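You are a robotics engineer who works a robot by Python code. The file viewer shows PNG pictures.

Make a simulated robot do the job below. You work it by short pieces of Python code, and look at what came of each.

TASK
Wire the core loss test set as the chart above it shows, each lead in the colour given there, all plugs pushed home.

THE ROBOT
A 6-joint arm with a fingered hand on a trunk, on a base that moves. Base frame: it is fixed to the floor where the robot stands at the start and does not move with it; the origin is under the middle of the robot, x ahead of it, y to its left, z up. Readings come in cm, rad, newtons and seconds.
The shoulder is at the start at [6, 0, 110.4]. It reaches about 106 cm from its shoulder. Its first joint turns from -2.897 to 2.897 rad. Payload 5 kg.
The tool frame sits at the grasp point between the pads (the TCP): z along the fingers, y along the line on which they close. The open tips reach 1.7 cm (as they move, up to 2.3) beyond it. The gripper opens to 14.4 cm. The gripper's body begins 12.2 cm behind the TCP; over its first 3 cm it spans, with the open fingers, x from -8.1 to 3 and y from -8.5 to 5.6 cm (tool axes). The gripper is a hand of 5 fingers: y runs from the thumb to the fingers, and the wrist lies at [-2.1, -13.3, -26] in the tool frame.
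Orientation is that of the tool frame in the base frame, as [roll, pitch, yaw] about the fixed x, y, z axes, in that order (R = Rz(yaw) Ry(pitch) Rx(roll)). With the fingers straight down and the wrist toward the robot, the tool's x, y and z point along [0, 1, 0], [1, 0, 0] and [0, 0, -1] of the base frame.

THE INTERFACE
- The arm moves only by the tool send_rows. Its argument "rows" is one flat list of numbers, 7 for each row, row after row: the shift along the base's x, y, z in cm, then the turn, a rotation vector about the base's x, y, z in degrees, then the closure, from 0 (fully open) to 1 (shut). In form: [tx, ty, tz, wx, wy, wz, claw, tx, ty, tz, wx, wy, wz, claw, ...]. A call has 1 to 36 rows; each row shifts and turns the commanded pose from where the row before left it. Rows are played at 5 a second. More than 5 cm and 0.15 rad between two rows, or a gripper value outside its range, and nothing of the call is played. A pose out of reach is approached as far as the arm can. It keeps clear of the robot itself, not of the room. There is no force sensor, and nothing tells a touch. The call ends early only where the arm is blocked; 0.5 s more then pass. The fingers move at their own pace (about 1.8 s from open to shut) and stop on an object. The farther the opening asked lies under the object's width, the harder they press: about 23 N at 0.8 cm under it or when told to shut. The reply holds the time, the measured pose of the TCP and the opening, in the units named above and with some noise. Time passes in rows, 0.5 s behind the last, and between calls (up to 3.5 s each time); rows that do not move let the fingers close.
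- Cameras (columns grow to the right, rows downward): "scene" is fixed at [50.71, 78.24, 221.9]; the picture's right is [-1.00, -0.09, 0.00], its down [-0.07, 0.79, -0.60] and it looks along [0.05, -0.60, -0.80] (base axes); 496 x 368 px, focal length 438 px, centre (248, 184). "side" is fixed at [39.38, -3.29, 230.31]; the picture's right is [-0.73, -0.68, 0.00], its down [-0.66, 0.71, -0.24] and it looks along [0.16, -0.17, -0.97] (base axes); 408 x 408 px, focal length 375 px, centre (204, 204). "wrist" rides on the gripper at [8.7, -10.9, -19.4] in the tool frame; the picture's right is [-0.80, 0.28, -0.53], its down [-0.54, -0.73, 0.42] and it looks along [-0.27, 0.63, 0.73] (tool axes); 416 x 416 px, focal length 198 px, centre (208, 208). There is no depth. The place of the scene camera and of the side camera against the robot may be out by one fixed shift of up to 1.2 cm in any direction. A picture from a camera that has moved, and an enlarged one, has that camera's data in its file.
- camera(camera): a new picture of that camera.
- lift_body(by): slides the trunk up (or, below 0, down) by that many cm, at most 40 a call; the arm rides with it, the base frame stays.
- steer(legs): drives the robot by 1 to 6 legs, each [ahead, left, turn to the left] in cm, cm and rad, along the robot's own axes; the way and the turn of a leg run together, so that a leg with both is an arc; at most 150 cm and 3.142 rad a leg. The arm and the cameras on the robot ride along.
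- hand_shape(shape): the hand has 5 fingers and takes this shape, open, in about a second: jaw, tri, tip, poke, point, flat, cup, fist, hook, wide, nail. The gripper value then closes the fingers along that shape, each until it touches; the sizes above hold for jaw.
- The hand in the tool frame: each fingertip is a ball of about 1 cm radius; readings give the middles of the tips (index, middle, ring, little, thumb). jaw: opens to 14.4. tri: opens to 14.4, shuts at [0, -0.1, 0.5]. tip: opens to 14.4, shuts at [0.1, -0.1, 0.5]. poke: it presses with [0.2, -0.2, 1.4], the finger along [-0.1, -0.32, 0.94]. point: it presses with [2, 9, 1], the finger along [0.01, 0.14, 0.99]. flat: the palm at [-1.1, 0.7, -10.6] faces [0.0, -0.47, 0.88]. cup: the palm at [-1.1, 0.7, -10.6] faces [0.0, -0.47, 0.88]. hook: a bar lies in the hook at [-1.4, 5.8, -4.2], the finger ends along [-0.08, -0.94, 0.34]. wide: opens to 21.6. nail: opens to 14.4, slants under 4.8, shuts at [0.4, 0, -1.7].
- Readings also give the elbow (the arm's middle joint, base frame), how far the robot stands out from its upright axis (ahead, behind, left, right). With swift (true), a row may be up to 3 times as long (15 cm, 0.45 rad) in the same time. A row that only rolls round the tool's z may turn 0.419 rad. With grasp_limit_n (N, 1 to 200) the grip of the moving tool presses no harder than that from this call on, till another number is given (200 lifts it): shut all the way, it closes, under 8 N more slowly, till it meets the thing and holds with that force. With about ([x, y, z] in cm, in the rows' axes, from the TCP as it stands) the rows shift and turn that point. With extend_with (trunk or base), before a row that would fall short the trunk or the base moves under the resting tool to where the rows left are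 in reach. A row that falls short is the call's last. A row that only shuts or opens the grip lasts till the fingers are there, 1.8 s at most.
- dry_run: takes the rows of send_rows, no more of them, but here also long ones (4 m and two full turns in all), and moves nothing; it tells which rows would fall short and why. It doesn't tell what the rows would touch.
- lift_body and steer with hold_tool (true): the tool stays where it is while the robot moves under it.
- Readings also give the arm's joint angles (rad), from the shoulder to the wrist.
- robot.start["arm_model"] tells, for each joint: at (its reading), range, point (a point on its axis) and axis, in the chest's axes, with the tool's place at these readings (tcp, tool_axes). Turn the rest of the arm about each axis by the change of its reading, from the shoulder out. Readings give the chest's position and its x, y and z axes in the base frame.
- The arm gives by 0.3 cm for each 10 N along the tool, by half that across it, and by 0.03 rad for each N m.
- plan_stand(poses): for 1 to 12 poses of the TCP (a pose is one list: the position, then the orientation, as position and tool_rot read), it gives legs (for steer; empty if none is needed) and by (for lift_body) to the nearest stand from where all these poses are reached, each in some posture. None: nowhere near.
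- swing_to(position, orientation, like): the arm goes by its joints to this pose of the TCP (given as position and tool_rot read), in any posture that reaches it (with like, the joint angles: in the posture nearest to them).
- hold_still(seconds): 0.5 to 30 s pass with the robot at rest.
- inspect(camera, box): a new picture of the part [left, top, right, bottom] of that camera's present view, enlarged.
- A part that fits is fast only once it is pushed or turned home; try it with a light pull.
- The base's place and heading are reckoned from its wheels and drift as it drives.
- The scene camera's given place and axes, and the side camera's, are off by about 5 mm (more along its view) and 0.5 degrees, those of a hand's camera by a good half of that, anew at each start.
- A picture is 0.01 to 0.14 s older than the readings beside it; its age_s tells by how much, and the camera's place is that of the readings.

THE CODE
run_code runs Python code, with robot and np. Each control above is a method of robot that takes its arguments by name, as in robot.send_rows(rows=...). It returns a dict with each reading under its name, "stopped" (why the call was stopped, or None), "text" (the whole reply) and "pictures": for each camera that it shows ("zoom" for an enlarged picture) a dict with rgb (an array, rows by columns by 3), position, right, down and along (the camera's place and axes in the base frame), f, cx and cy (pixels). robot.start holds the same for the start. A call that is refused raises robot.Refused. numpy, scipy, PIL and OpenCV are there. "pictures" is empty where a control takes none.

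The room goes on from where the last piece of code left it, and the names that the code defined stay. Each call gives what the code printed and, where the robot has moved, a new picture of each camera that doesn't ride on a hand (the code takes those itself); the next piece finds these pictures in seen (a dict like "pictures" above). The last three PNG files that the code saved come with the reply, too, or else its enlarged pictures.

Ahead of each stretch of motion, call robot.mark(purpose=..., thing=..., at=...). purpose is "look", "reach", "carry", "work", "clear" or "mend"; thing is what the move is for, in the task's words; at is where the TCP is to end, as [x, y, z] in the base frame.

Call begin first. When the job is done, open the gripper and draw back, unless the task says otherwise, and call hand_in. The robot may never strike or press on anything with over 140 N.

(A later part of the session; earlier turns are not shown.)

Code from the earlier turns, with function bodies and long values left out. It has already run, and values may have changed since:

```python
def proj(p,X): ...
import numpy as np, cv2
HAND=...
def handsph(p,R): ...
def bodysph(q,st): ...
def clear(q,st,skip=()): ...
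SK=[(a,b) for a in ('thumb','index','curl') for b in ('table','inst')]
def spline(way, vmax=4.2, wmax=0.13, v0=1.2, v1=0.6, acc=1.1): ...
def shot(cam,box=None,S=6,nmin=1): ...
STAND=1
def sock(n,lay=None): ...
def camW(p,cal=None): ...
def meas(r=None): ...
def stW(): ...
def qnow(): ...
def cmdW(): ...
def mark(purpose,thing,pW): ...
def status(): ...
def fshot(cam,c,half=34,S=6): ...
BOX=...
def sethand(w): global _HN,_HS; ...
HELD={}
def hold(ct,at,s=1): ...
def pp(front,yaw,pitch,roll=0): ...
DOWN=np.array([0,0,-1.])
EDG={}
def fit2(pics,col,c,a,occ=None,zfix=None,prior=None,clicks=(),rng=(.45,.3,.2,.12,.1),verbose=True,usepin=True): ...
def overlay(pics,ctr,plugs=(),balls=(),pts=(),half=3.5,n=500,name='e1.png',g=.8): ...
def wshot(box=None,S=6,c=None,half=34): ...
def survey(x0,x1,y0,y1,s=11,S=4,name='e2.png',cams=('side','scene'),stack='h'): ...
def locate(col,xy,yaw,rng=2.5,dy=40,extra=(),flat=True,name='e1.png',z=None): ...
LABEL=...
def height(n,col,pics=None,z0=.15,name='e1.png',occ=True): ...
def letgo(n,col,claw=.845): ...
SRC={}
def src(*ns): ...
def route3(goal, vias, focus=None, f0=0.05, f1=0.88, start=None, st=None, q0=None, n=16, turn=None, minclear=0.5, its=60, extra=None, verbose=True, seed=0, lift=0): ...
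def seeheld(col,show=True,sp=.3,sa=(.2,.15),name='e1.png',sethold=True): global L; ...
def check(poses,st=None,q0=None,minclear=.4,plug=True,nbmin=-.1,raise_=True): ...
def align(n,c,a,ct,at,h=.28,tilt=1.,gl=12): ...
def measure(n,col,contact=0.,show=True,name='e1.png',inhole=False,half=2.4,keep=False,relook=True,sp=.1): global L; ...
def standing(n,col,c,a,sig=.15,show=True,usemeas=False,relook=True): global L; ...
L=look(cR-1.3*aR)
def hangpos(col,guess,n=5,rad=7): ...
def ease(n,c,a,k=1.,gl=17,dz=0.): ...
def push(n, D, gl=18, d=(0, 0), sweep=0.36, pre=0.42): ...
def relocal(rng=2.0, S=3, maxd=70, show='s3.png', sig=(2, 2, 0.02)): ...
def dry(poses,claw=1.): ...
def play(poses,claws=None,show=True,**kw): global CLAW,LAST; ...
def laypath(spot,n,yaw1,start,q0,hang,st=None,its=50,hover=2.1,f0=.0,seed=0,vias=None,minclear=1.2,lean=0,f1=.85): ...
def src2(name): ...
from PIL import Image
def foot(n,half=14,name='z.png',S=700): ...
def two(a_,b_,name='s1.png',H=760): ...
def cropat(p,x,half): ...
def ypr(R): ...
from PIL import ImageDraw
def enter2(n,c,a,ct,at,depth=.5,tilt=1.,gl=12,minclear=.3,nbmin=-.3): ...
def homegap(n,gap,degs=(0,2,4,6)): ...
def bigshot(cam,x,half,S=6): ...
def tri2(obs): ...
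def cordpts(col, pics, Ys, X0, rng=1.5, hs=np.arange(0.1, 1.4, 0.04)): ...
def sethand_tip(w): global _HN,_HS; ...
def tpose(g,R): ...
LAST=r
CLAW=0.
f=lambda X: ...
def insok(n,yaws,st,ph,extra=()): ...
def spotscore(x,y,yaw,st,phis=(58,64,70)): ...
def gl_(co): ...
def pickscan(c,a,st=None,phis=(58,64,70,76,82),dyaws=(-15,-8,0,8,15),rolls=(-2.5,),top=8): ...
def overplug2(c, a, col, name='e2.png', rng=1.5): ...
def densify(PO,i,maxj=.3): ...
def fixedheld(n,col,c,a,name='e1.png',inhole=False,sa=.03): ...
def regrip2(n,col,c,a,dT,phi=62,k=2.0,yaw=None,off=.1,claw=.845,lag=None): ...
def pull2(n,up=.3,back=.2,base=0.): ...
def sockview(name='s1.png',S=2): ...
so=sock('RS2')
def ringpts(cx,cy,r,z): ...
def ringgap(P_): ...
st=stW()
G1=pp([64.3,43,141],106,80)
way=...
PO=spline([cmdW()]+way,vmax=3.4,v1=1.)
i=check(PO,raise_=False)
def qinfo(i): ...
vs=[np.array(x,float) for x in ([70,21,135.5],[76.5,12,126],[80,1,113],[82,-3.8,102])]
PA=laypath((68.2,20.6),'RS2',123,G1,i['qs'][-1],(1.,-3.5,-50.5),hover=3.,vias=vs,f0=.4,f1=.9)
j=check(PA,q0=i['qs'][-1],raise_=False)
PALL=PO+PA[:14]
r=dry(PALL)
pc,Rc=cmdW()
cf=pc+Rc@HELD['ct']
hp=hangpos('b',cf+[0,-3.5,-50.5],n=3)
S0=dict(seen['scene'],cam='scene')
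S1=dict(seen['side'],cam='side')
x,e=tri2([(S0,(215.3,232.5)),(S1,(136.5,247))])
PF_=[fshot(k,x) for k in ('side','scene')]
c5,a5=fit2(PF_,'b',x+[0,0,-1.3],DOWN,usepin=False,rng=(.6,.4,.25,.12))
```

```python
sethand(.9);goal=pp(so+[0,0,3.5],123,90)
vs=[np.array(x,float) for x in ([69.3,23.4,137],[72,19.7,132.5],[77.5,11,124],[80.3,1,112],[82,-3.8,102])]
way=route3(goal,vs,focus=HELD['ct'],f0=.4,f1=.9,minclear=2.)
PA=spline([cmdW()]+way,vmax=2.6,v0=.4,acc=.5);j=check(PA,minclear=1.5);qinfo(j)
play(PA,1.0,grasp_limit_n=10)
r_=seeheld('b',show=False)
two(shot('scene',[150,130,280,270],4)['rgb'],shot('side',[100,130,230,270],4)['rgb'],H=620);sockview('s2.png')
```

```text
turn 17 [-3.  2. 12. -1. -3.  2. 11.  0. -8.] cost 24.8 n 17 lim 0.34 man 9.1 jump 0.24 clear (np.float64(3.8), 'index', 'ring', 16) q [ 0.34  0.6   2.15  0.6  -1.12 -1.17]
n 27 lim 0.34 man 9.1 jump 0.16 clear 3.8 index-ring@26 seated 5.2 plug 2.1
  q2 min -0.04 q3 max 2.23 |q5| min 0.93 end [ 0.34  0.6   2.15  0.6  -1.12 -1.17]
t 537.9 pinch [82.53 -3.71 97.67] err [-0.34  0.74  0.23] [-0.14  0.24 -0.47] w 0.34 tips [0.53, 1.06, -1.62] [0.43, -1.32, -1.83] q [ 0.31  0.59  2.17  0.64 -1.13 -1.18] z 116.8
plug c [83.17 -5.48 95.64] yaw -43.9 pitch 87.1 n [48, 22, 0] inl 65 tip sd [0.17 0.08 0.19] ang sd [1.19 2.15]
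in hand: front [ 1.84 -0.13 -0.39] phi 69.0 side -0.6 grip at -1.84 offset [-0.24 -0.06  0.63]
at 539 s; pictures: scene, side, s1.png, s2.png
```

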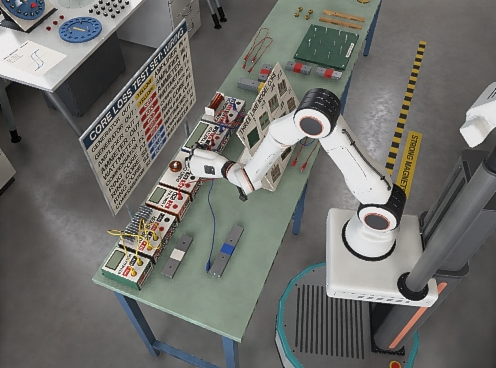

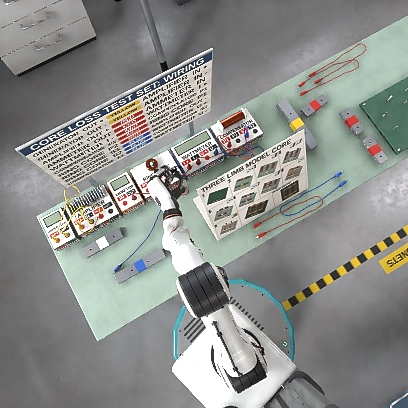

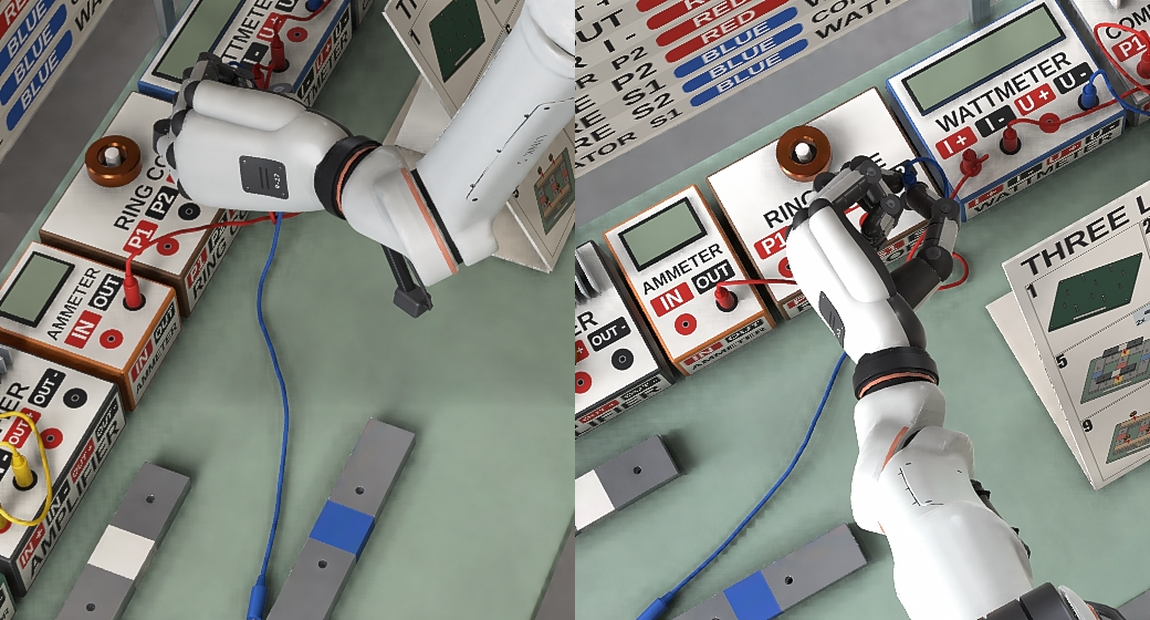

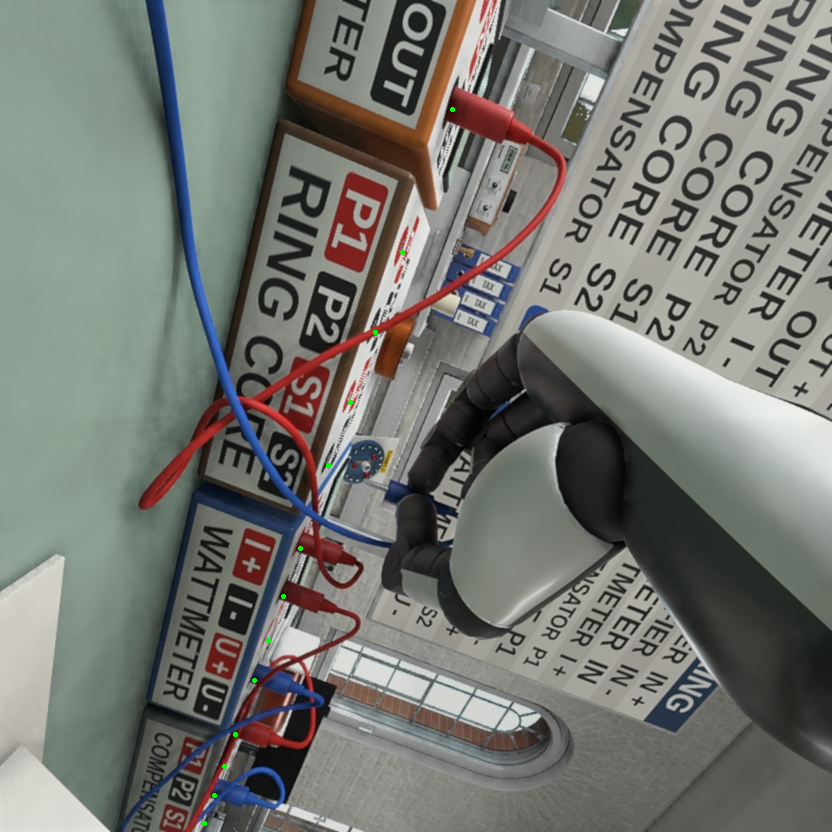

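```python
r_=relocal(rng=.8,S=3,maxd=40,show=None,sig=(1,1,.005))
c,a,ct,at=measure('RS2','b',show=False)
align('RS2',c,a,ct,at,h=.35)
c,a,ct,at=measure('RS2','b')
```

```text
['RP1', 'RP2', 'RS1', 'RS2'] [ 8.5  8.2  8.1 37.5] stand [-0.24 -0.21 -0.  ] [ 11.11   7.98   0.26 116.8 ]
['RP1', 'RP2', 'RS1', 'RS2'] [8.5 8.4 7.9 7.7] stand [-0.25 -0.23 -0.  ] [ 11.11   7.97   0.26 116.8 ]
sockets 4 / 4 dvW [-0.01  0.07  0.18] [-0.13 -0.11  0.08] med 0.3
n [61, 26, 0] inl 76 dw [ 0.07 -0.05  0.  ] | in hand [ 1.84 -0.14 -0.42] phi 70.3 side -1.3 moved tip [ 0.02 -0.03 -0.06] | tip-sock [-0.28 -0.31  2.38] sd [0.09 0.05] gap 3.78 lean [-0.89  1.35]
n 6 lim 0.42 man 11.2 jump 0.01 clear 2.4 index-ring@5 seated 4.6 plug 9.0
t 540.5 pinch [82.27 -3.78 95.51] err [-0.68  0.78  0.07] [-0.05  0.17 -0.58] w 0.34 tips [0.53, 1.06, -1.62] [0.43, -1.32, -1.83] q [ 0.31  0.63  2.15  0.64 -1.13 -1.15] z 116.8
sockets 1 / 1 dvW [0.01 0.01 0.09] [-0.08 -0.07  0.02] med 0.3
n [58, 22, 0] inl 72 dw [-0.13  0.07 -0.01] | in hand [ 1.86 -0.19 -0.42] phi 69.9 side -2.0 moved tip [ 0.01 -0.07  0.  ] | tip-sock [-0.25  0.01  0.2 ] sd [0.1  0.05] gap 1.60 lean [0.47 0.71]
at 541 s; pictures: scene, side, e1.png
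```

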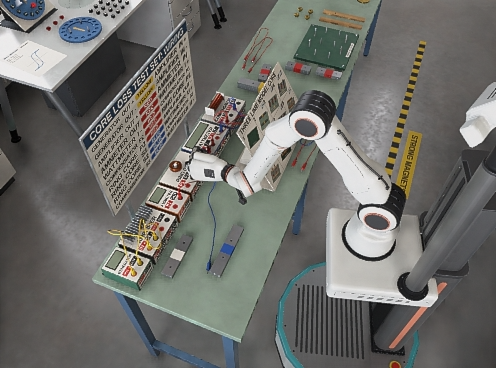

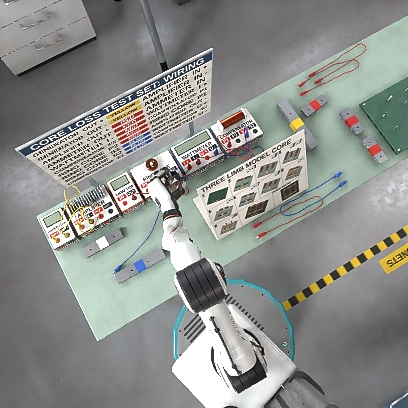

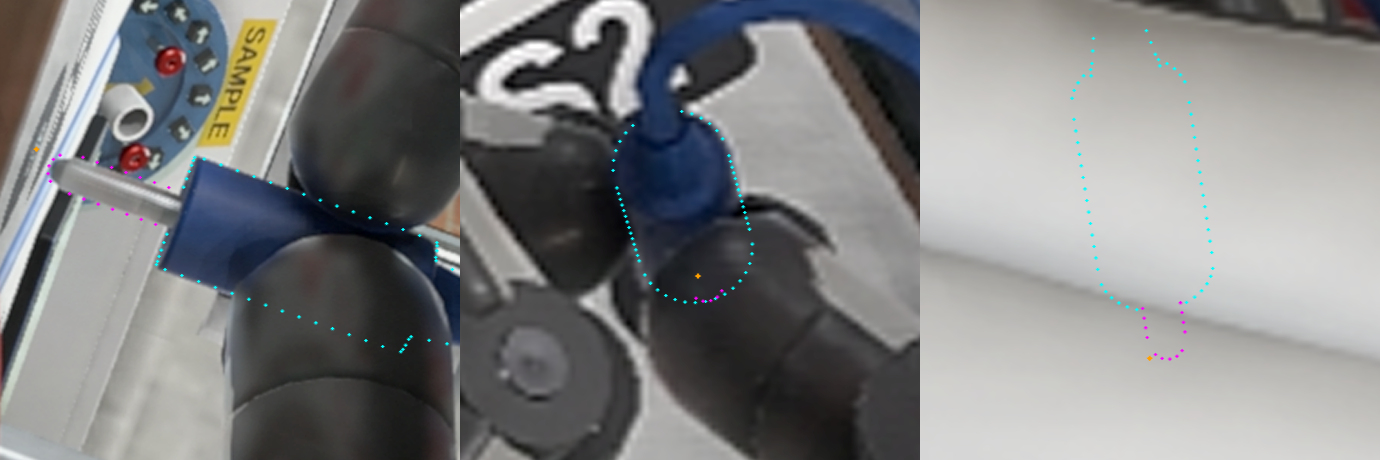

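```python
w=wshot(c=so+[0,0,.5],half=14);w['dv']=L[0]['dv'];pw=camW(w);im=Image.fromarray(w['rgb']).resize((832,832),Image.LANCZOS);d=ImageDraw.Draw(im)
for q_ in ringpts(so[0],so[1],1.,so[2])+[so]:
    u,v=proj(pw,q_)*2+.5;d.ellipse([u-1.5,v-1.5,u+1.5,v+1.5],fill=(0,255,0))
im.save('s1.png');print(pw['position']-so)
B_=bigshot('side',so+[0,0,2],3,14);pw=camW(B_);im=Image.fromarray(B_['rgb'].copy())
Image.fromarray(cropat(B_,so+[0,0,2.5],2.8)).resize((700,700),Image.LANCZOS).save('s2.png')
```

```text
[-20.28  11.34   1.36]
at 541 s; pictures: s1.png, s2.png
```

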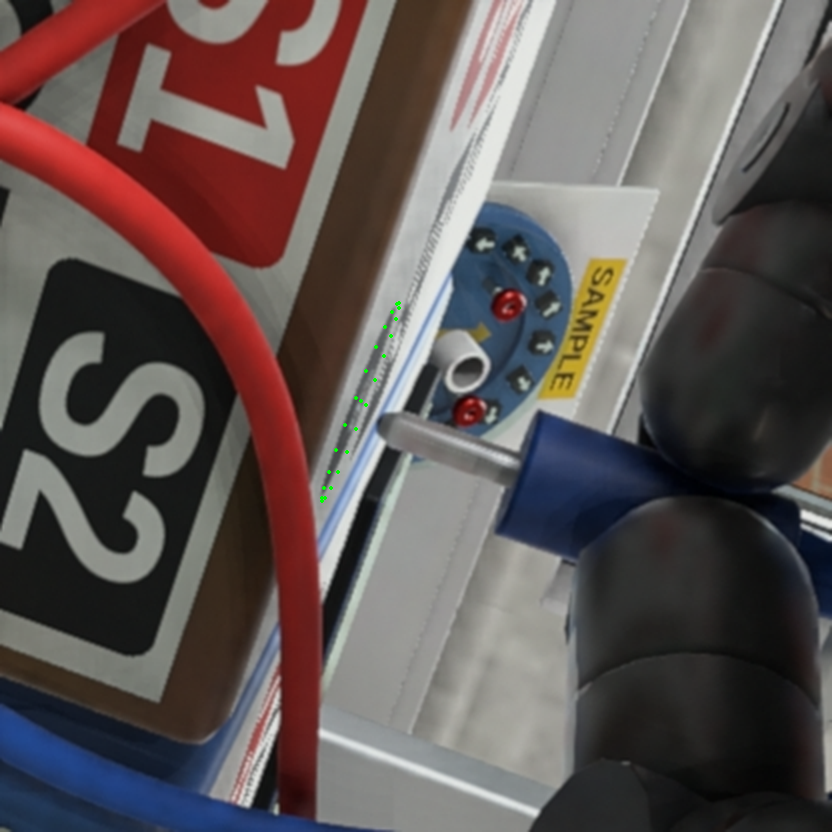

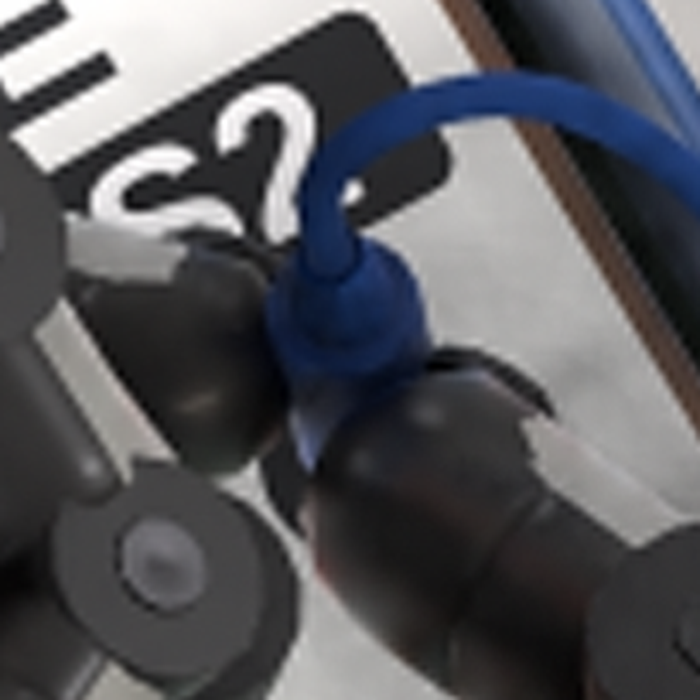

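```python
enter2('RS2',c+[0,-.02,0],a,ct,at)
c,a,ct,at=measure('RS2','b',inhole=True);hold(ct,at,1);homegap('RS2',c[2]-so[2],(0,3))
```

```text
n 4 lim 0.44 man 11.3 jump 0.01 clear 1.9 index-ring@3 seated 4.4 plug 9.0
t 541.8 pinch [82.58 -3.68 94.78] err [-0.59  0.91  0.03] [-0.03  0.39 -0.51] w 0.34 tips [0.53, 1.06, -1.62] [0.34, -1.4, -1.8] q [ 0.31  0.65  2.14  0.63 -1.14 -1.13] z 116.8
no sockets seen
n [42, 27, 0] inl 63 dw [-0.21  0.17  0.03] | in hand [ 1.75 -0.13 -0.31] phi 70.9 side -2.8 moved tip [-0.1   0.04  0.1 ] | tip-sock [ 0.01  0.03 -0.52] sd [0.03 0.02] gap 0.88 lean [ 1.21 -0.47]
0 phi 70 nb 4.4 thumb env 1.4 index-ring lim 0.46
3 phi 67 nb 4.4 thumb env 1.5 index-ring lim 0.46
at 542 s; pictures: scene, side, e1.png
```

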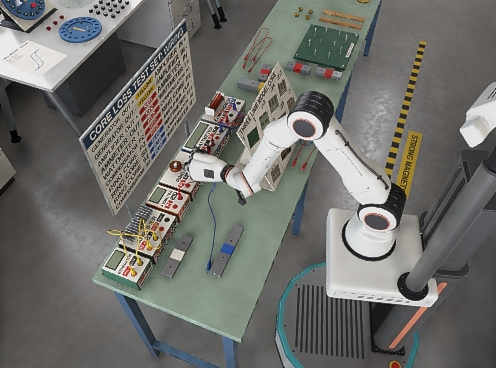

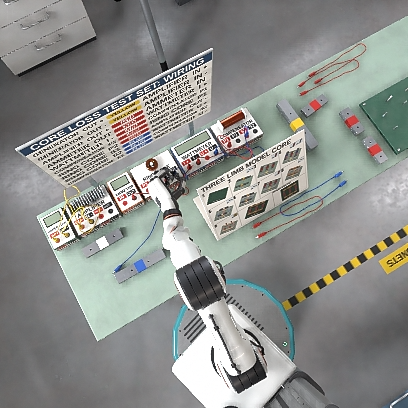

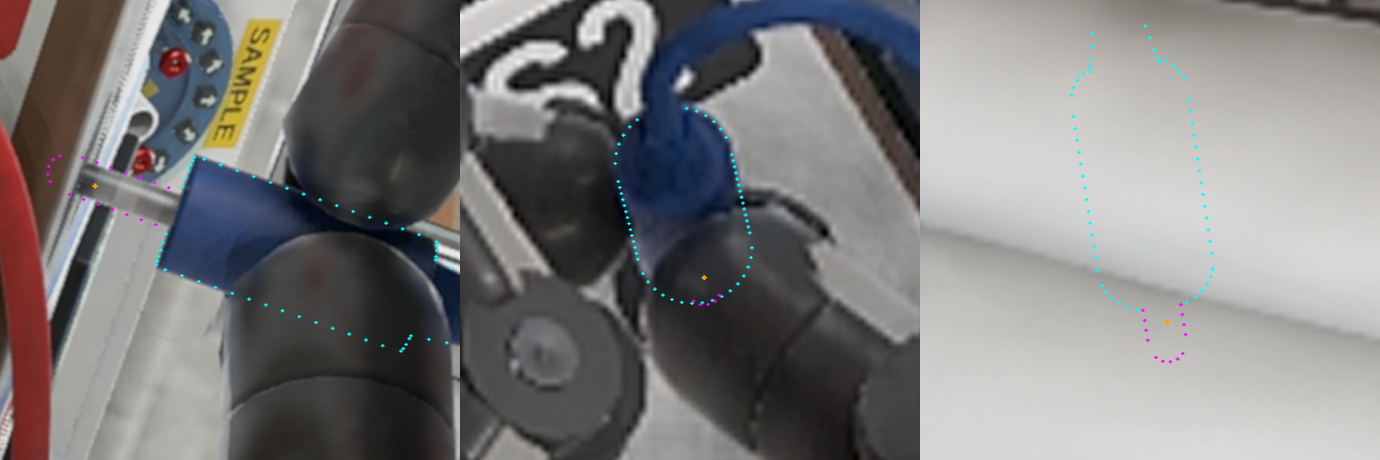

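```python
push('RS2',1.1,gl=17,sweep=.25)
c,a,ct,at=standing('RS2','b',so+[0,0,.1],DOWN,usemeas=False,sig=.3)
foot('RS2')
```

```text
t 543.7 pinch [82.4  -3.93 93.82] err [-0.55  0.8   0.6 ] [-0.02  0.14 -0.43] w 0.24 tips [0.47, 1.11, -1.57] [0.22, -1.33, -1.77] q [ 0.32  0.68  2.13  0.63 -1.17 -1.11] z 116.8
no sockets seen
n [37, 23, 0] gap -0.34 lean [ 0.31 -1.59] dw [-0.1   0.32  0.09]
in hand: front [ 1.5  -0.03 -0.33] phi 71.3 side -1.4 grip at -1.51 offset [-0.29  0.05  0.87]
at 544 s; pictures: scene, side, e1.png, z.png
```

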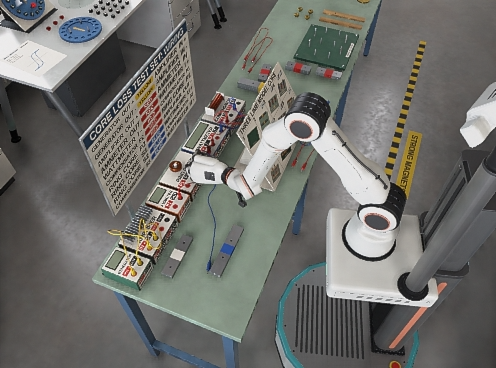

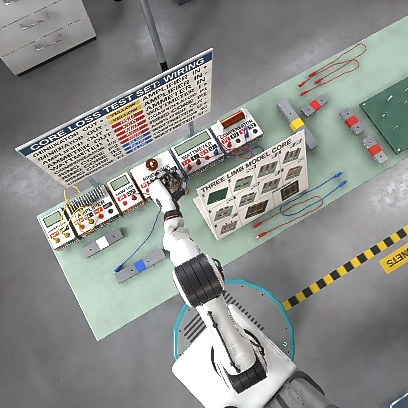

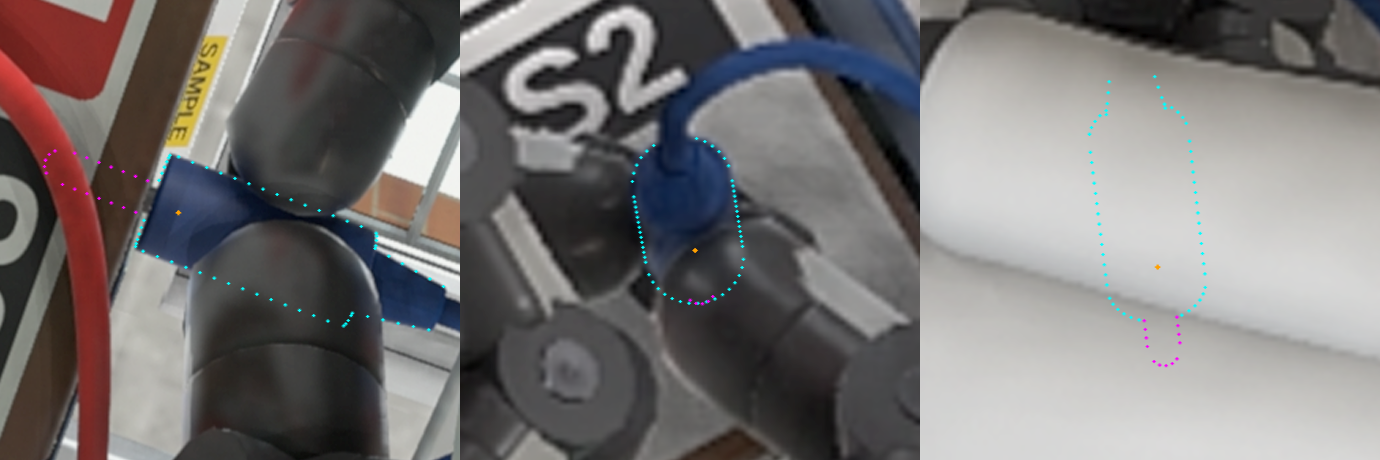

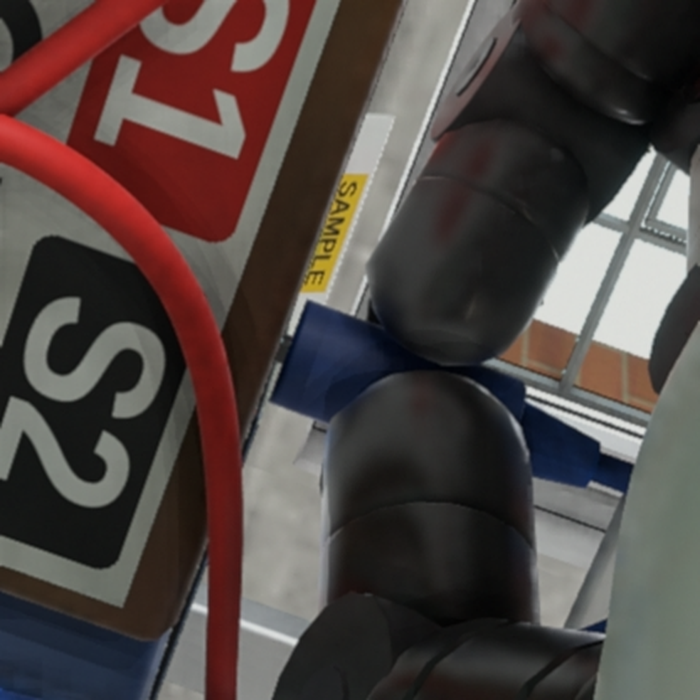

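```python
def toplean(n,col,gap,cams=('side','scene'),name='e1.png'):
    so=sock(n);P=[fshot(k,so+[0,0,1.5]) for k in cams];pc,Rc=cmdW();ft=np.array(LAST['fingertips']);sethand(ft[0,1]-ft[4,1]-2.0)
    oc=np.vstack([handsph(so+[0,0,gap]-Rc@HELD['ct'],Rc),bodysph(qnow(),stW())[0]]);oc[:,3]-=.12
    c,a=fit2(P,col,so+[0,0,gap],DOWN,occ=oc,prior=lambda c,a:np.r_[(c+a*(c[2]-so[2])-so)[:2]/.02,(c[2]-so[2]-gap)/.03],usepin=False,verbose=False,rng=(.3,.2,.12,.1))
    print(n,'n',[len(o[0]) for o in EDG['obs']],'gap %.2f'%(c[2]-so[2]),'lean',np.degrees(-a[:2]))
    if name:overlay(P,c-1.*a,[(c,a)],pts=[so],half=2.8,n=460,name=name)
    return c,a
hold(ct,at,1);c,a=toplean('RS2','b',.13,cams=('side',))
```

```text
RS2 n [25] gap 0.13 lean [-1.98 -0.25]
at 544 s; pictures: e1.png
```

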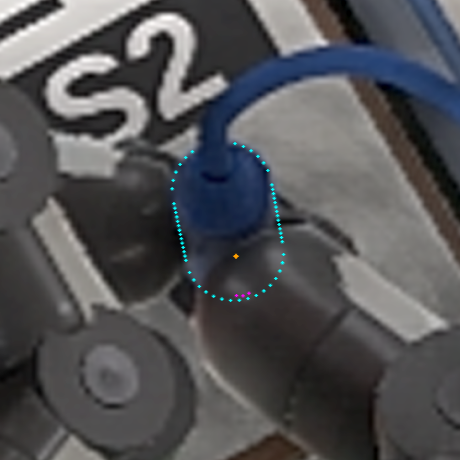

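```python
import inspect as _i
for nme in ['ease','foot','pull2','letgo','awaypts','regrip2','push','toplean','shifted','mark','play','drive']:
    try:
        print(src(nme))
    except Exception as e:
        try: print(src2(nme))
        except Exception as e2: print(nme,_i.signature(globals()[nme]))
```

```text
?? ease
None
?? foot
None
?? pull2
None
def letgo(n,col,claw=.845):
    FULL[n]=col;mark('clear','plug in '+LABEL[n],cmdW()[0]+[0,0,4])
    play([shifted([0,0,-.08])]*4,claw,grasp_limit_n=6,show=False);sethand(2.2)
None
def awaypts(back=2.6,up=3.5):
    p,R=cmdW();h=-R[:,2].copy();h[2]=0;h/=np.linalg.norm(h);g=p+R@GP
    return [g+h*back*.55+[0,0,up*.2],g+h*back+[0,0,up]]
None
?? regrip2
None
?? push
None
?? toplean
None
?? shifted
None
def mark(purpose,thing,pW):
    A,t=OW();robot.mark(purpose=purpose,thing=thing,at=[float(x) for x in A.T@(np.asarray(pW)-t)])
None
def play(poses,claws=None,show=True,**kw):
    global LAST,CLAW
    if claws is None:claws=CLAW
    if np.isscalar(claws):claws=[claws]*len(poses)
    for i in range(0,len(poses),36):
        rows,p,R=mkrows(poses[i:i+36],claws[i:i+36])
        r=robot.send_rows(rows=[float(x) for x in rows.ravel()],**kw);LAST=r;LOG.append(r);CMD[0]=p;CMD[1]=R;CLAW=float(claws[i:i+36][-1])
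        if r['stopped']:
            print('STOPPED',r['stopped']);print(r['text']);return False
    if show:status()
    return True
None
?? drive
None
at 544 s; pictures: none, as the robot has not moved
```

```python
print(c,a,so,CLAW,STAND)
status()
```

```text
[83.33 -5.12 92.25] [ 0.03  0.   -1.  ] [83.33 -5.13 92.12] 1.0 6
t 543.7 pinch [82.4  -3.93 93.82] err [-0.55  0.8   0.6 ] [-0.02  0.14 -0.43] w 0.24 tips [0.47, 1.11, -1.57] [0.22, -1.33, -1.77] q [ 0.32  0.68  2.13  0.63 -1.17 -1.11] z 116.8
at 544 s; pictures: none, as the robot has not moved
```

```python
mark('work','plug in '+LABEL['RS2'],cmdW()[0])
ease('RS2',c,a,gl=17,dz=-.07)
foot('RS2')
```

```text
ease [0.11 0.01]
t 545.0 pinch [82.49 -3.93 93.63] err [-0.57  0.78  0.48] [-0.17  0.29 -0.4 ] w 0.24 tips [0.47, 1.11, -1.57] [0.22, -1.33, -1.77] q [ 0.32  0.69  2.13  0.63 -1.17 -1.11] z 116.8
at 545 s; pictures: scene, side, z.png
```

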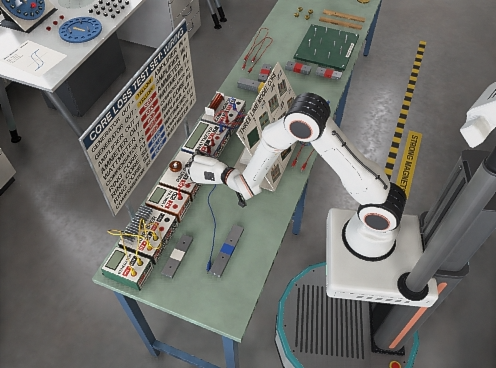

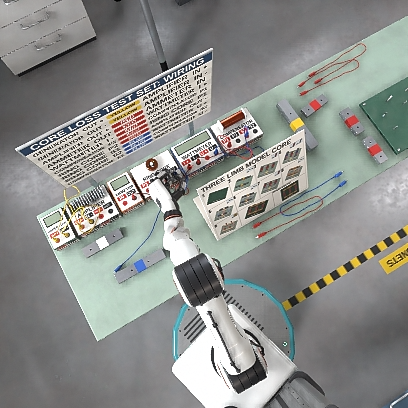

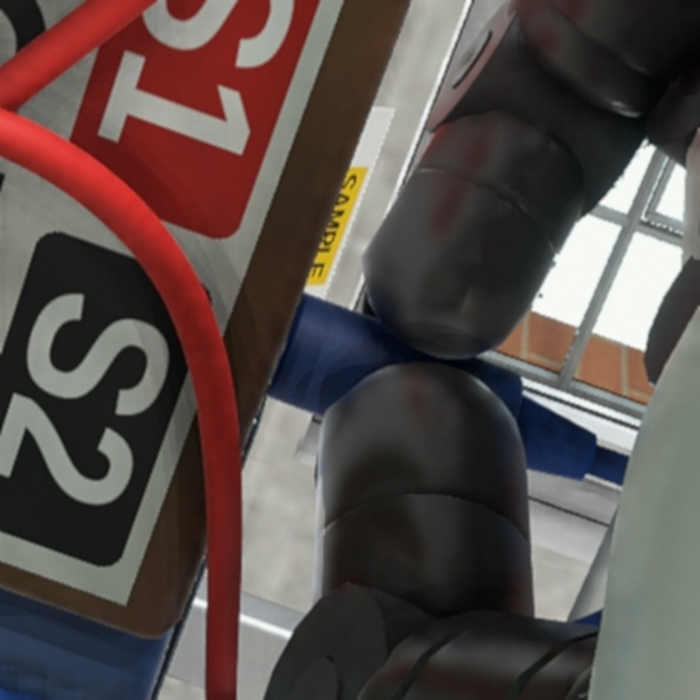

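```python
r_=toplean('RS2','b',0.0);print(r_)
try:
    print(height('RS2','b',name='e2.png'))
except Exception as e: print(e)
```

```text
RS2 n [25, 0] gap -0.00 lean [ 0.44 -1.38]
(array([83.33, -5.12, 92.12]), array([-0.01,  0.02, -1.  ]))
RS2 gap 0.07 sd 0.13 lean [-0.18 -0.56] n [23, 0]
[[[153 151 150]
  [171 170 168]
  [190 189 187]
  ...
  [ 44  63  95]
  [ 44  64  97]
  [ 46  66  98]]

 [[174 172 170]
  [193 192 190]
  [213 211 210]
  ...
  [ 46  63  93]
  [ 46  63  95]
  [ 46  64  97]]

 [[191 189 188]
  [209 207 206]
  [228 226 225]
  ...
  [ 46  61  92]
  [ 44  61  93]
  [ 44  63  94]]

 ...

 [[ 76  74  76]
  [ 85  82  83]
  [ 93  92  93]
  ...
  [213 215 215]
  [213 215 215]
  [214 215 215]]

 [[ 74  73  74]
  [ 82  81  82]
  [ 92  90  91]
  ...
  [213 214 214]
  [213 215 214]
  [213 215 215]]

 [[ 73  72  73]
  [ 81  78  81]
  [ 90  87  88]
  ...
  [213 214 214]
  [213 214 214]
  [213 214 214]]]
at 545 s; pictures: e1.png, e2.png
```

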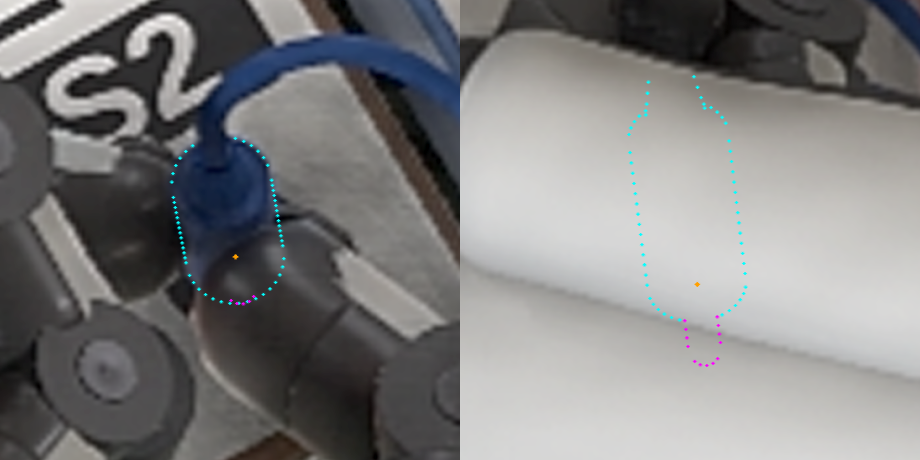

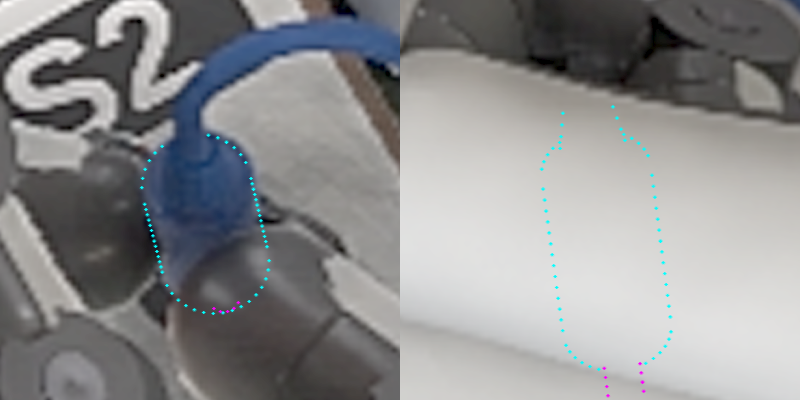

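```python
w=wshot(c=sock('RS2')+[0,0,1.5],half=26)
print(type(w), w.keys() if hasattr(w,'keys') else '')
print(w['position'] if 'position' in w else '')
overlay([w],sock('RS2')+[0,0,1.5],plugs=[(sock('RS2'),np.array([0,0,-1.]))],half=3,n=800,name='e1.png')
```

```text
<class 'dict'> dict_keys(['cam', 'rgb', 'f', 'cx', 'cy', 'position', 'right', 'down', 'along', 'sd', 'n', 'S', 'stand', 'read', 'cmd', 'raw'])
[ 63.03 -14.    91.23]
at 545 s; pictures: e1.png
```

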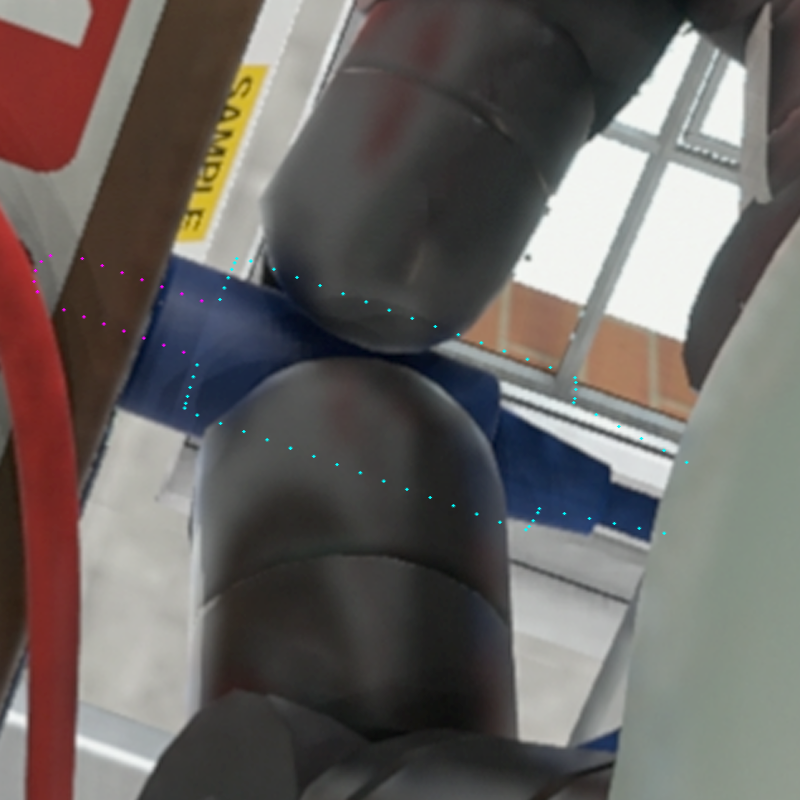

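```python
print(BOX)
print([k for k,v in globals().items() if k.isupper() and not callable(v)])
print(stW(), cmdW()[0], meas()[0])
```

```text
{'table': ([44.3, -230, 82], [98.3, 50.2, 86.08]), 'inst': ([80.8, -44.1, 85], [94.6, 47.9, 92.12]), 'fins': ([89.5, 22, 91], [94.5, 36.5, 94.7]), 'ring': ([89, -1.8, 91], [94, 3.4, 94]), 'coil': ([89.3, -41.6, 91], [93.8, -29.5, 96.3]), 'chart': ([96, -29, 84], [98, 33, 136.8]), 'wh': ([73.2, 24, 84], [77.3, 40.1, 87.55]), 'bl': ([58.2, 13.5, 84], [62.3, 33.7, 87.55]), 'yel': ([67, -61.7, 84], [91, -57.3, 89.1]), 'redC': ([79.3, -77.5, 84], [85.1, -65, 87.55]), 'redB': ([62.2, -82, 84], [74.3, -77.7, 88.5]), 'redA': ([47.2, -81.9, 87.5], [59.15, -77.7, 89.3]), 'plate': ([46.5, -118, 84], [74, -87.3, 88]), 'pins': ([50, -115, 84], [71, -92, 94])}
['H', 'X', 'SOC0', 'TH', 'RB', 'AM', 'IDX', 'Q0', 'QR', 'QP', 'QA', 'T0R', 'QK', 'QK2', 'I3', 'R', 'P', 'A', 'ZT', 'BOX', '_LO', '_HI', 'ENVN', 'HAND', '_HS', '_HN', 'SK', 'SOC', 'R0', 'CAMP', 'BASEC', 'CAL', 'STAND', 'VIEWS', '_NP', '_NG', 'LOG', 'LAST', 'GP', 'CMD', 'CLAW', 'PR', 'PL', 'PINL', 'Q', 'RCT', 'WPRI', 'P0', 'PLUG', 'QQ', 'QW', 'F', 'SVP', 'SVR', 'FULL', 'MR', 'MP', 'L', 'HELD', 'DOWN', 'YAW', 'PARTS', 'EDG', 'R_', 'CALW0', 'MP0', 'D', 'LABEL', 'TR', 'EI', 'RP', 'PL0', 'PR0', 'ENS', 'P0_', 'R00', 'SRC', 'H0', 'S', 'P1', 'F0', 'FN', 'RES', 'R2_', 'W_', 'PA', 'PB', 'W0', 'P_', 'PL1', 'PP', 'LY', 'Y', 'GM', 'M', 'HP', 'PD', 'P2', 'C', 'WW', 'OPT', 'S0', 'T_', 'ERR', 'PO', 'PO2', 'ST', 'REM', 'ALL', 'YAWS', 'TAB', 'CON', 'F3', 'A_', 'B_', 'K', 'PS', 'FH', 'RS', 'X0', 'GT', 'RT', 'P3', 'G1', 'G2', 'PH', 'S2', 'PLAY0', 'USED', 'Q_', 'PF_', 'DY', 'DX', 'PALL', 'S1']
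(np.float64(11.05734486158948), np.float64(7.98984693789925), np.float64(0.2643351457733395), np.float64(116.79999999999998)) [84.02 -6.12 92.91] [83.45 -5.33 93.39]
at 545 s; pictures: none, as the robot has not moved
```

```python
pull2('RS2',base=.1)
foot('RS2')
```

```text
t 546.0 pinch [82.58 -3.87 93.86] err [-0.66  0.73  0.03] [-0.11  0.43 -0.49] w 0.28 tips [0.47, 1.11, -1.57] [0.55, -1.48, -1.71] q [ 0.31  0.68  2.13  0.63 -1.16 -1.12] z 116.79
at 546 s; pictures: scene, side, z.png
```

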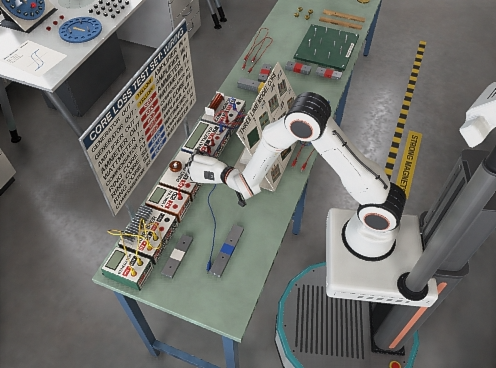

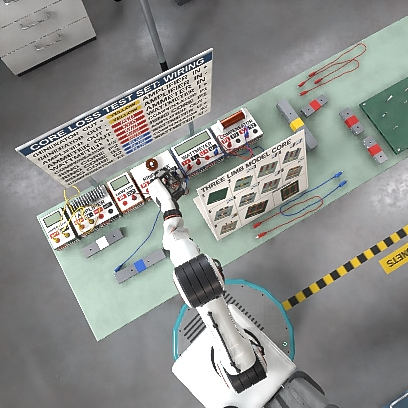

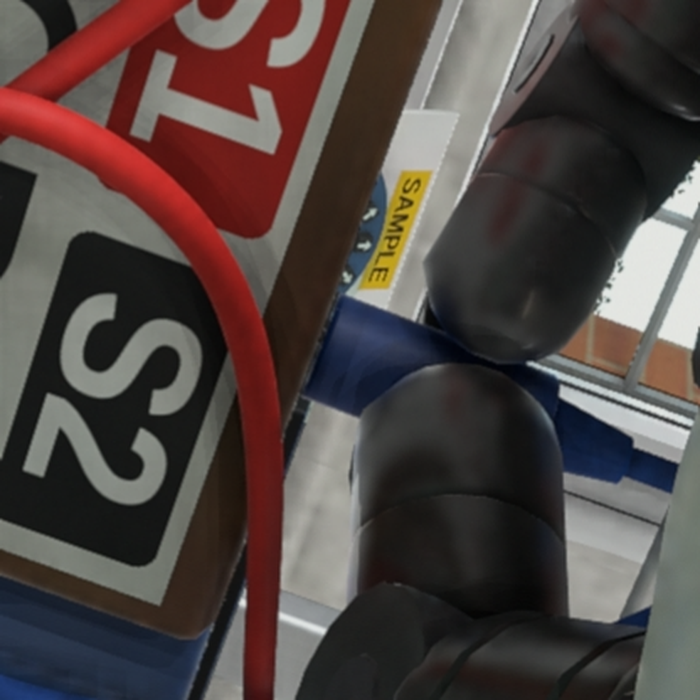

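```python
letgo('RS2','b')
status()
survey(52,86,-12,40,s=14)
```

```text
t 547.9 pinch [82.48 -3.8  93.96] err [-0.75  0.8   0.21] [-0.11  0.43 -0.49] w 2.23 tips [0.31, 2.22, -1.54] [0.29, -2.39, -1.72] q [ 0.31  0.68  2.13  0.63 -1.16 -1.12] z 116.8
at 548 s; pictures: scene, side, e2.png
```

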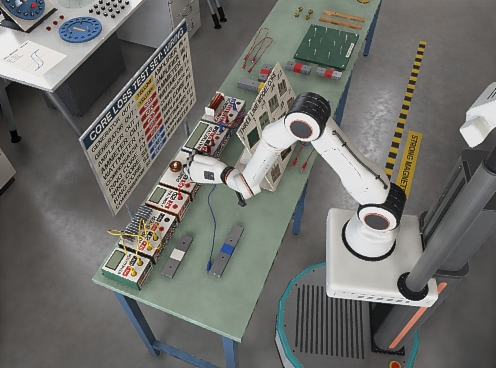

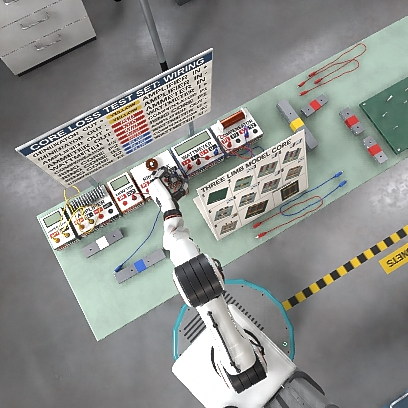

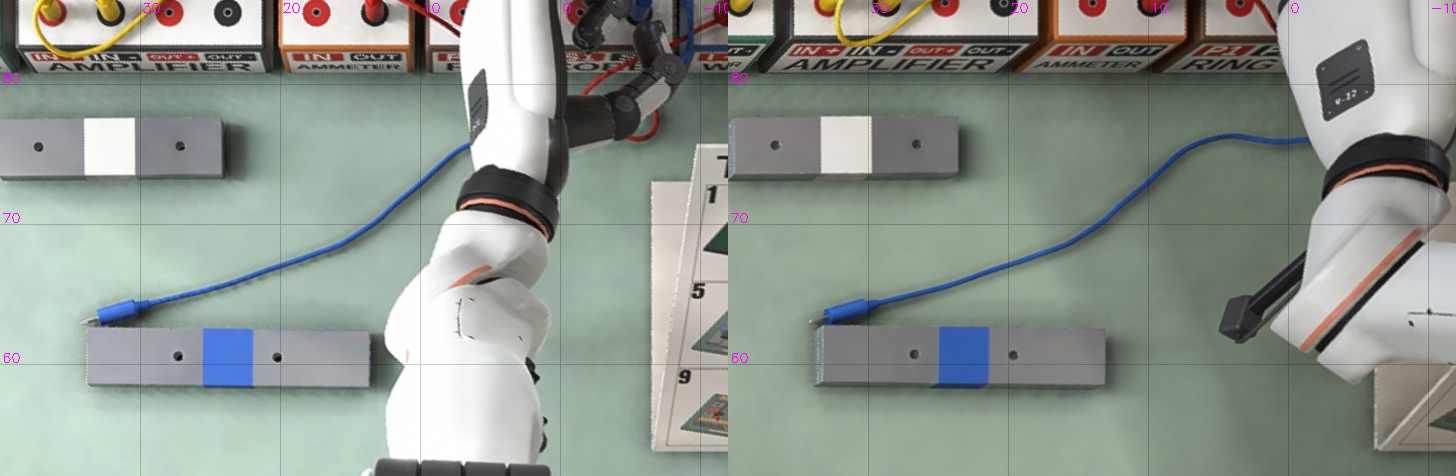

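```python
res=locate('b',(63.3,32.6),110)
print(res)
for (x,y,yw) in [(66,32,100),(67,32,100),(68,32,95),(67,32,110),(67.5,30,110),(67.5,27,110),(68,24,110),(69,21,110),(67.5,32,125),(70,32,90)]:
    try: print((x,y,yw),spotscore(x,y,yw,stW()))
    except Exception as e: print(e)
```

```text
plug c [63.33 32.9  86.69] yaw 106.1 pitch -0.1 n [77, 67] inl 144 tip sd [0.02 0.01 0.03] ang sd [0.29 0.52]
(array([63.33, 32.9 , 86.69]), array([-0.28,  0.96,  0.  ]))
(66, 32, 100) -1.005677705147469
(67, 32, 100) -0.8811573979989404
(68, 32, 95) -0.708925806721076
(67, 32, 110) -0.7790334281260681
(67.5, 30, 110) -0.36813046491146617
(67.5, 27, 110) -0.3683131093854206
(68, 24, 110) -0.535565624700189
(69, 21, 110) 1.1148558354153164
(67.5, 32, 125) -0.23664191342618535
(70, 32, 90) -0.9356343727085565
at 548 s; pictures: e1.png
```

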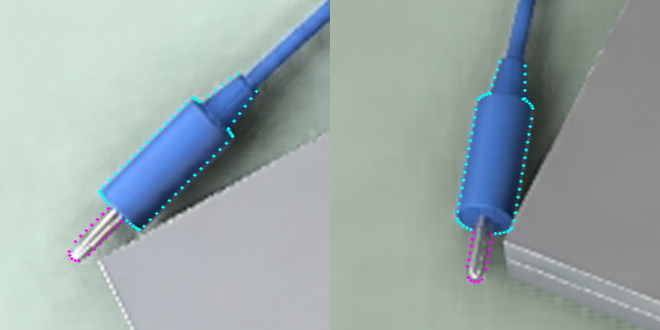

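```python
cB,aB=res
def ax(yw):return np.array([np.cos(np.radians(yw)),np.sin(np.radians(yw)),0])
for x,y,yw in [(67.5,32,100),(69,32,95),(66,32,100),(66.5,36,100)]:
    print(x,y,yw);r_=pickscan(np.array([x,y,86.69]),ax(yw),rolls=(-8,-2.5,3,8),phis=(58,64,70,76),top=4)
print(HAND)
print(list(SRC.keys()) if hasattr(SRC,'keys') else type(SRC))
```

```text
67.5 32 100
(-0.6, 64, 0, 3, '-0.6 index-wh', 'inst 4.8 nb 7.0 lim 0.38 man 5')
(-0.68, 70, 0, 3, '-0.5 index-wh', 'inst 4.8 nb 7.0 lim 0.37 man 4')
(-0.69, 58, 0, 3, '-0.6 index-wh', 'inst 4.7 nb 7.1 lim 0.39 man 6')
(-0.7, 64, 8, 3, '-0.5 index-wh', 'inst 4.8 nb 7.0 lim 0.44 man 6')
69 32 95
(-0.43, 64, 0, -8, '-0.4 index-wh', 'inst 4.1 nb 6.3 lim 0.29 man 8')
(-0.48, 58, 0, -8, '-0.4 index-wh', 'inst 4.1 nb 6.3 lim 0.30 man 8')
(-0.54, 70, 0, -8, '-0.4 index-wh', 'inst 4.2 nb 6.3 lim 0.28 man 7')
(-0.59, 64, -8, -8, '-0.4 index-wh', 'inst 4.3 nb 6.7 lim 0.25 man 8')
66 32 100
(-0.3, 64, 0, 8, '-0.3 thumb-bl', 'inst 6.1 nb 8.4 lim 0.39 man 5')
(-0.38, 58, 0, 8, '-0.3 thumb-bl', 'inst 6.0 nb 8.5 lim 0.39 man 6')
(-0.39, 70, 0, 8, '-0.2 thumb-bl', 'inst 6.1 nb 8.4 lim 0.39 man 3')
(-0.43, 64, 8, 8, '-0.2 thumb-bl', 'inst 6.1 nb 8.5 lim 0.45 man 5')
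66.5 36 100
(-0.32, 64, 0, 8, '-0.3 index-wh', 'inst 5.6 nb 8.0 lim 0.43 man 4')
(-0.39, 64, 8, 8, '-0.2 index-wh', 'inst 5.6 nb 8.0 lim 0.48 man 5')
(-0.39, 70, 0, 8, '-0.2 index-wh', 'inst 5.6 nb 8.0 lim 0.43 man 3')
(-0.4, 64, 15, 8, '-0.1 index-wh', 'inst 5.8 nb 8.2 lim 0.54 man 6')
{'palm': array([[ -0.5 ,  -7.  , -18.  ,   2.6 ],
       [ -0.3 ,  -5.71, -16.86,   2.51],
       [ -0.1 ,  -4.43, -15.71,   2.43],
       [  0.1 ,  -3.14, -14.57,   2.34],
       [  0.3 ,  -1.86, -13.43,   2.26],
       [  0.5 ,  -0.57, -12.29,   2.17],
       [  0.7 ,   0.71, -11.14,   2.09],
       [  0.9 ,   2.  , -10.  ,   2.  ],
       [ -2.1 ,  -7.  , -18.  ,   3.  ],
       [ -2.15,  -5.5 , -16.72,   2.83],
       [ -2.2 ,  -4.  , -15.43,   2.67],
       [ -2.25,  -2.5 , -14.15,   2.5 ],
       [ -2.3 ,  -1.  , -12.87,   2.33],
       [ -2.35,   0.5 , -11.58,   2.17],
       [ -2.4 ,   2.  , -10.3 ,   2.  ],
       [ -4.  ,  -7.  , -18.  ,   2.6 ],
       [ -4.37,  -5.7 , -16.92,   2.5 ],
       [ -4.73,  -4.4 , -15.83,   2.4 ],
       [ -5.1 ,  -3.1 , -14.75,   2.3 ],
       [ -5.47,  -1.8 , -13.67,   2.2 ],
       [ -5.83,  -0.5 , -12.58,   2.1 ],
       [ -6.2 ,   0.8 , -11.5 ,   2.  ]]), 'thumb': array([[  0.5 ,  -4.5 , -14.  ,   2.5 ],
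       [  0.5 ,  -4.56, -12.7 ,   2.34],
       [  0.5 ,  -4.62, -11.4 ,   2.18],
       [  0.5 ,  -4.68, -10.1 ,   2.02],
       [  0.5 ,  -4.74,  -8.8 ,   1.86],
       [  0.5 ,  -4.8 ,  -7.5 ,   1.7 ],
       [  0.5 ,  -4.8 ,  -7.5 ,   1.4 ],
       [  0.42,  -4.4 ,  -6.33,   1.35],
       [  0.35,  -4.  ,  -5.15,   1.3 ],
       [  0.28,  -3.6 ,  -3.97,   1.25],
       [  0.2 ,  -3.2 ,  -2.8 ,   1.2 ]]), 'index': array([[ 1.  ,  2.8 , -9.3 ,  1.4 ],
       [ 0.93,  3.25, -8.18,  1.35],
       [ 0.85,  3.7 , -7.05,  1.3 ],
       [ 0.77,  4.15, -5.92,  1.25],
       [ 0.7 ,  4.6 , -4.8 ,  1.2 ],
       [ 0.7 ,  4.6 , -4.8 ,  1.2 ],
       [ 0.6 ,  4.2 , -3.87,  1.17],
       [ 0.5 ,  3.8 , -2.93,  1.13],
       [ 0.4 ,  3.4 , -2.  ,  1.1 ]]), 'curl': array([[-1.3 ,  4.6 , -5.  ,  1.15],
       [-1.3 ,  3.63, -4.57,  1.13],
       [-1.3 ,  2.67, -4.13,  1.12],
       [-1.3 ,  1.7 , -3.7 ,  1.1 ],
       [-1.3 ,  1.7 , -3.7 ,  1.1 ],
       [-1.3 ,  0.97, -4.47,  1.07],
       [-1.3 ,  0.23, -5.23,  1.03],
       [-1.3 , -0.5 , -6.  ,  1.  ],
       [-3.6 ,  4.  , -6.  ,  1.1 ],
       [-3.6 ,  2.6 , -5.7 ,  1.1 ],
       [-3.6 ,  1.2 , -5.4 ,  1.1 ],
       [-3.6 ,  1.2 , -5.4 ,  1.1 ],
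       [-3.6 ,  0.47, -6.13,  1.07],
       [-3.6 , -0.27, -6.87,  1.03],
       [-3.6 , -1.  , -7.6 ,  1.  ],
       [-5.6 ,  3.2 , -7.2 ,  1.1 ],
       [-5.45,  2.  , -6.7 ,  1.05],
       [-5.3 ,  0.8 , -6.2 ,  1.  ],
       [-5.3 ,  0.8 , -6.2 ,  1.  ],
       [-5.25, -0.2 , -7.1 ,  1.  ],
       [-5.2 , -1.2 , -8.  ,  1.  ]]), 'cam': array([[  9.  , -11.6 , -20.3 ,   2.5 ],
       [  9.1 , -11.8 , -20.5 ,   2.5 ],
       [  1.  ,  -9.3 , -20.5 ,   1.  ],
       [  2.6 ,  -9.76, -20.46,   1.  ],
       [  4.2 , -10.22, -20.42,   1.  ],
       [  5.8 , -10.68, -20.38,   1.  ],
       [  7.4 , -11.14, -20.34,   1.  ],
       [  9.  , -11.6 , -20.3 ,   1.  ]])}
['skew', 'Rz', 'Ry', 'Rx', 'rv', 'rvq', 'fk', 'ik', 'chest', 'ikB', 'lim', 'wrap', 'ikall', 'toolR', 'caps2sph', 'boxsd', 'cardsd', 'envsd', 'armsph', 'handsph', '_line', 'bodysph', 'clear', 'man', 'track', 'spline', 'eul', 'shot', 'save', 'sock', 'OW', 'camW', 'plane', 'find_sock', 'addview', 'bundle', 'meas', 'stW', 'qnow', 'cmdW', 'pin', 'mark', 'mkrows', 'play', 'status', 'plan', 'go', 'wshot', 'fshot', 'side_by_side', 'colmask', 'frame', 'silh', 'segdist2', 'fitplug', 'crop', 'dots', 'tipsW', 'overlay', 'avec', 'sethand', 'plugsph', 'handgap', 'handenv', 'fixview', 'look', 'camtool', 'inhand', 'showin', 'hold', 'pp', 'nbsph', 'scanins', 'model', 'occluded', 'handnow', 'fit2', 'gripprior', 'usecmd', 'setmount', 'sockedges', 'viewshift', 'orthoW', 'areashot', 'survey', 'coarse', 'locate', 'yawof', 'pickpose', 'pickcheck', 'inprior', 'measure', 'carry', 'route', 'ypr', 'enter', 'press', 'pull', 'letgo', 'awaypts', 'reach', 'trace', 'rvs', 'skews', 'exps', 'envgrad', 'Rod', 'PF', 'drawrods', 'mkrod', 'handok', 'simcarry', 'segseg', 'Pile', 'weave', 'overpic', 'restheight', 'bestroll', 'others', 'armok', 'layway',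 'retune', 'chain', 'simposes', 'vet', 'zxy', 'unzxy', 'route2']
at 548 s; pictures: none, as the robot has not moved
```

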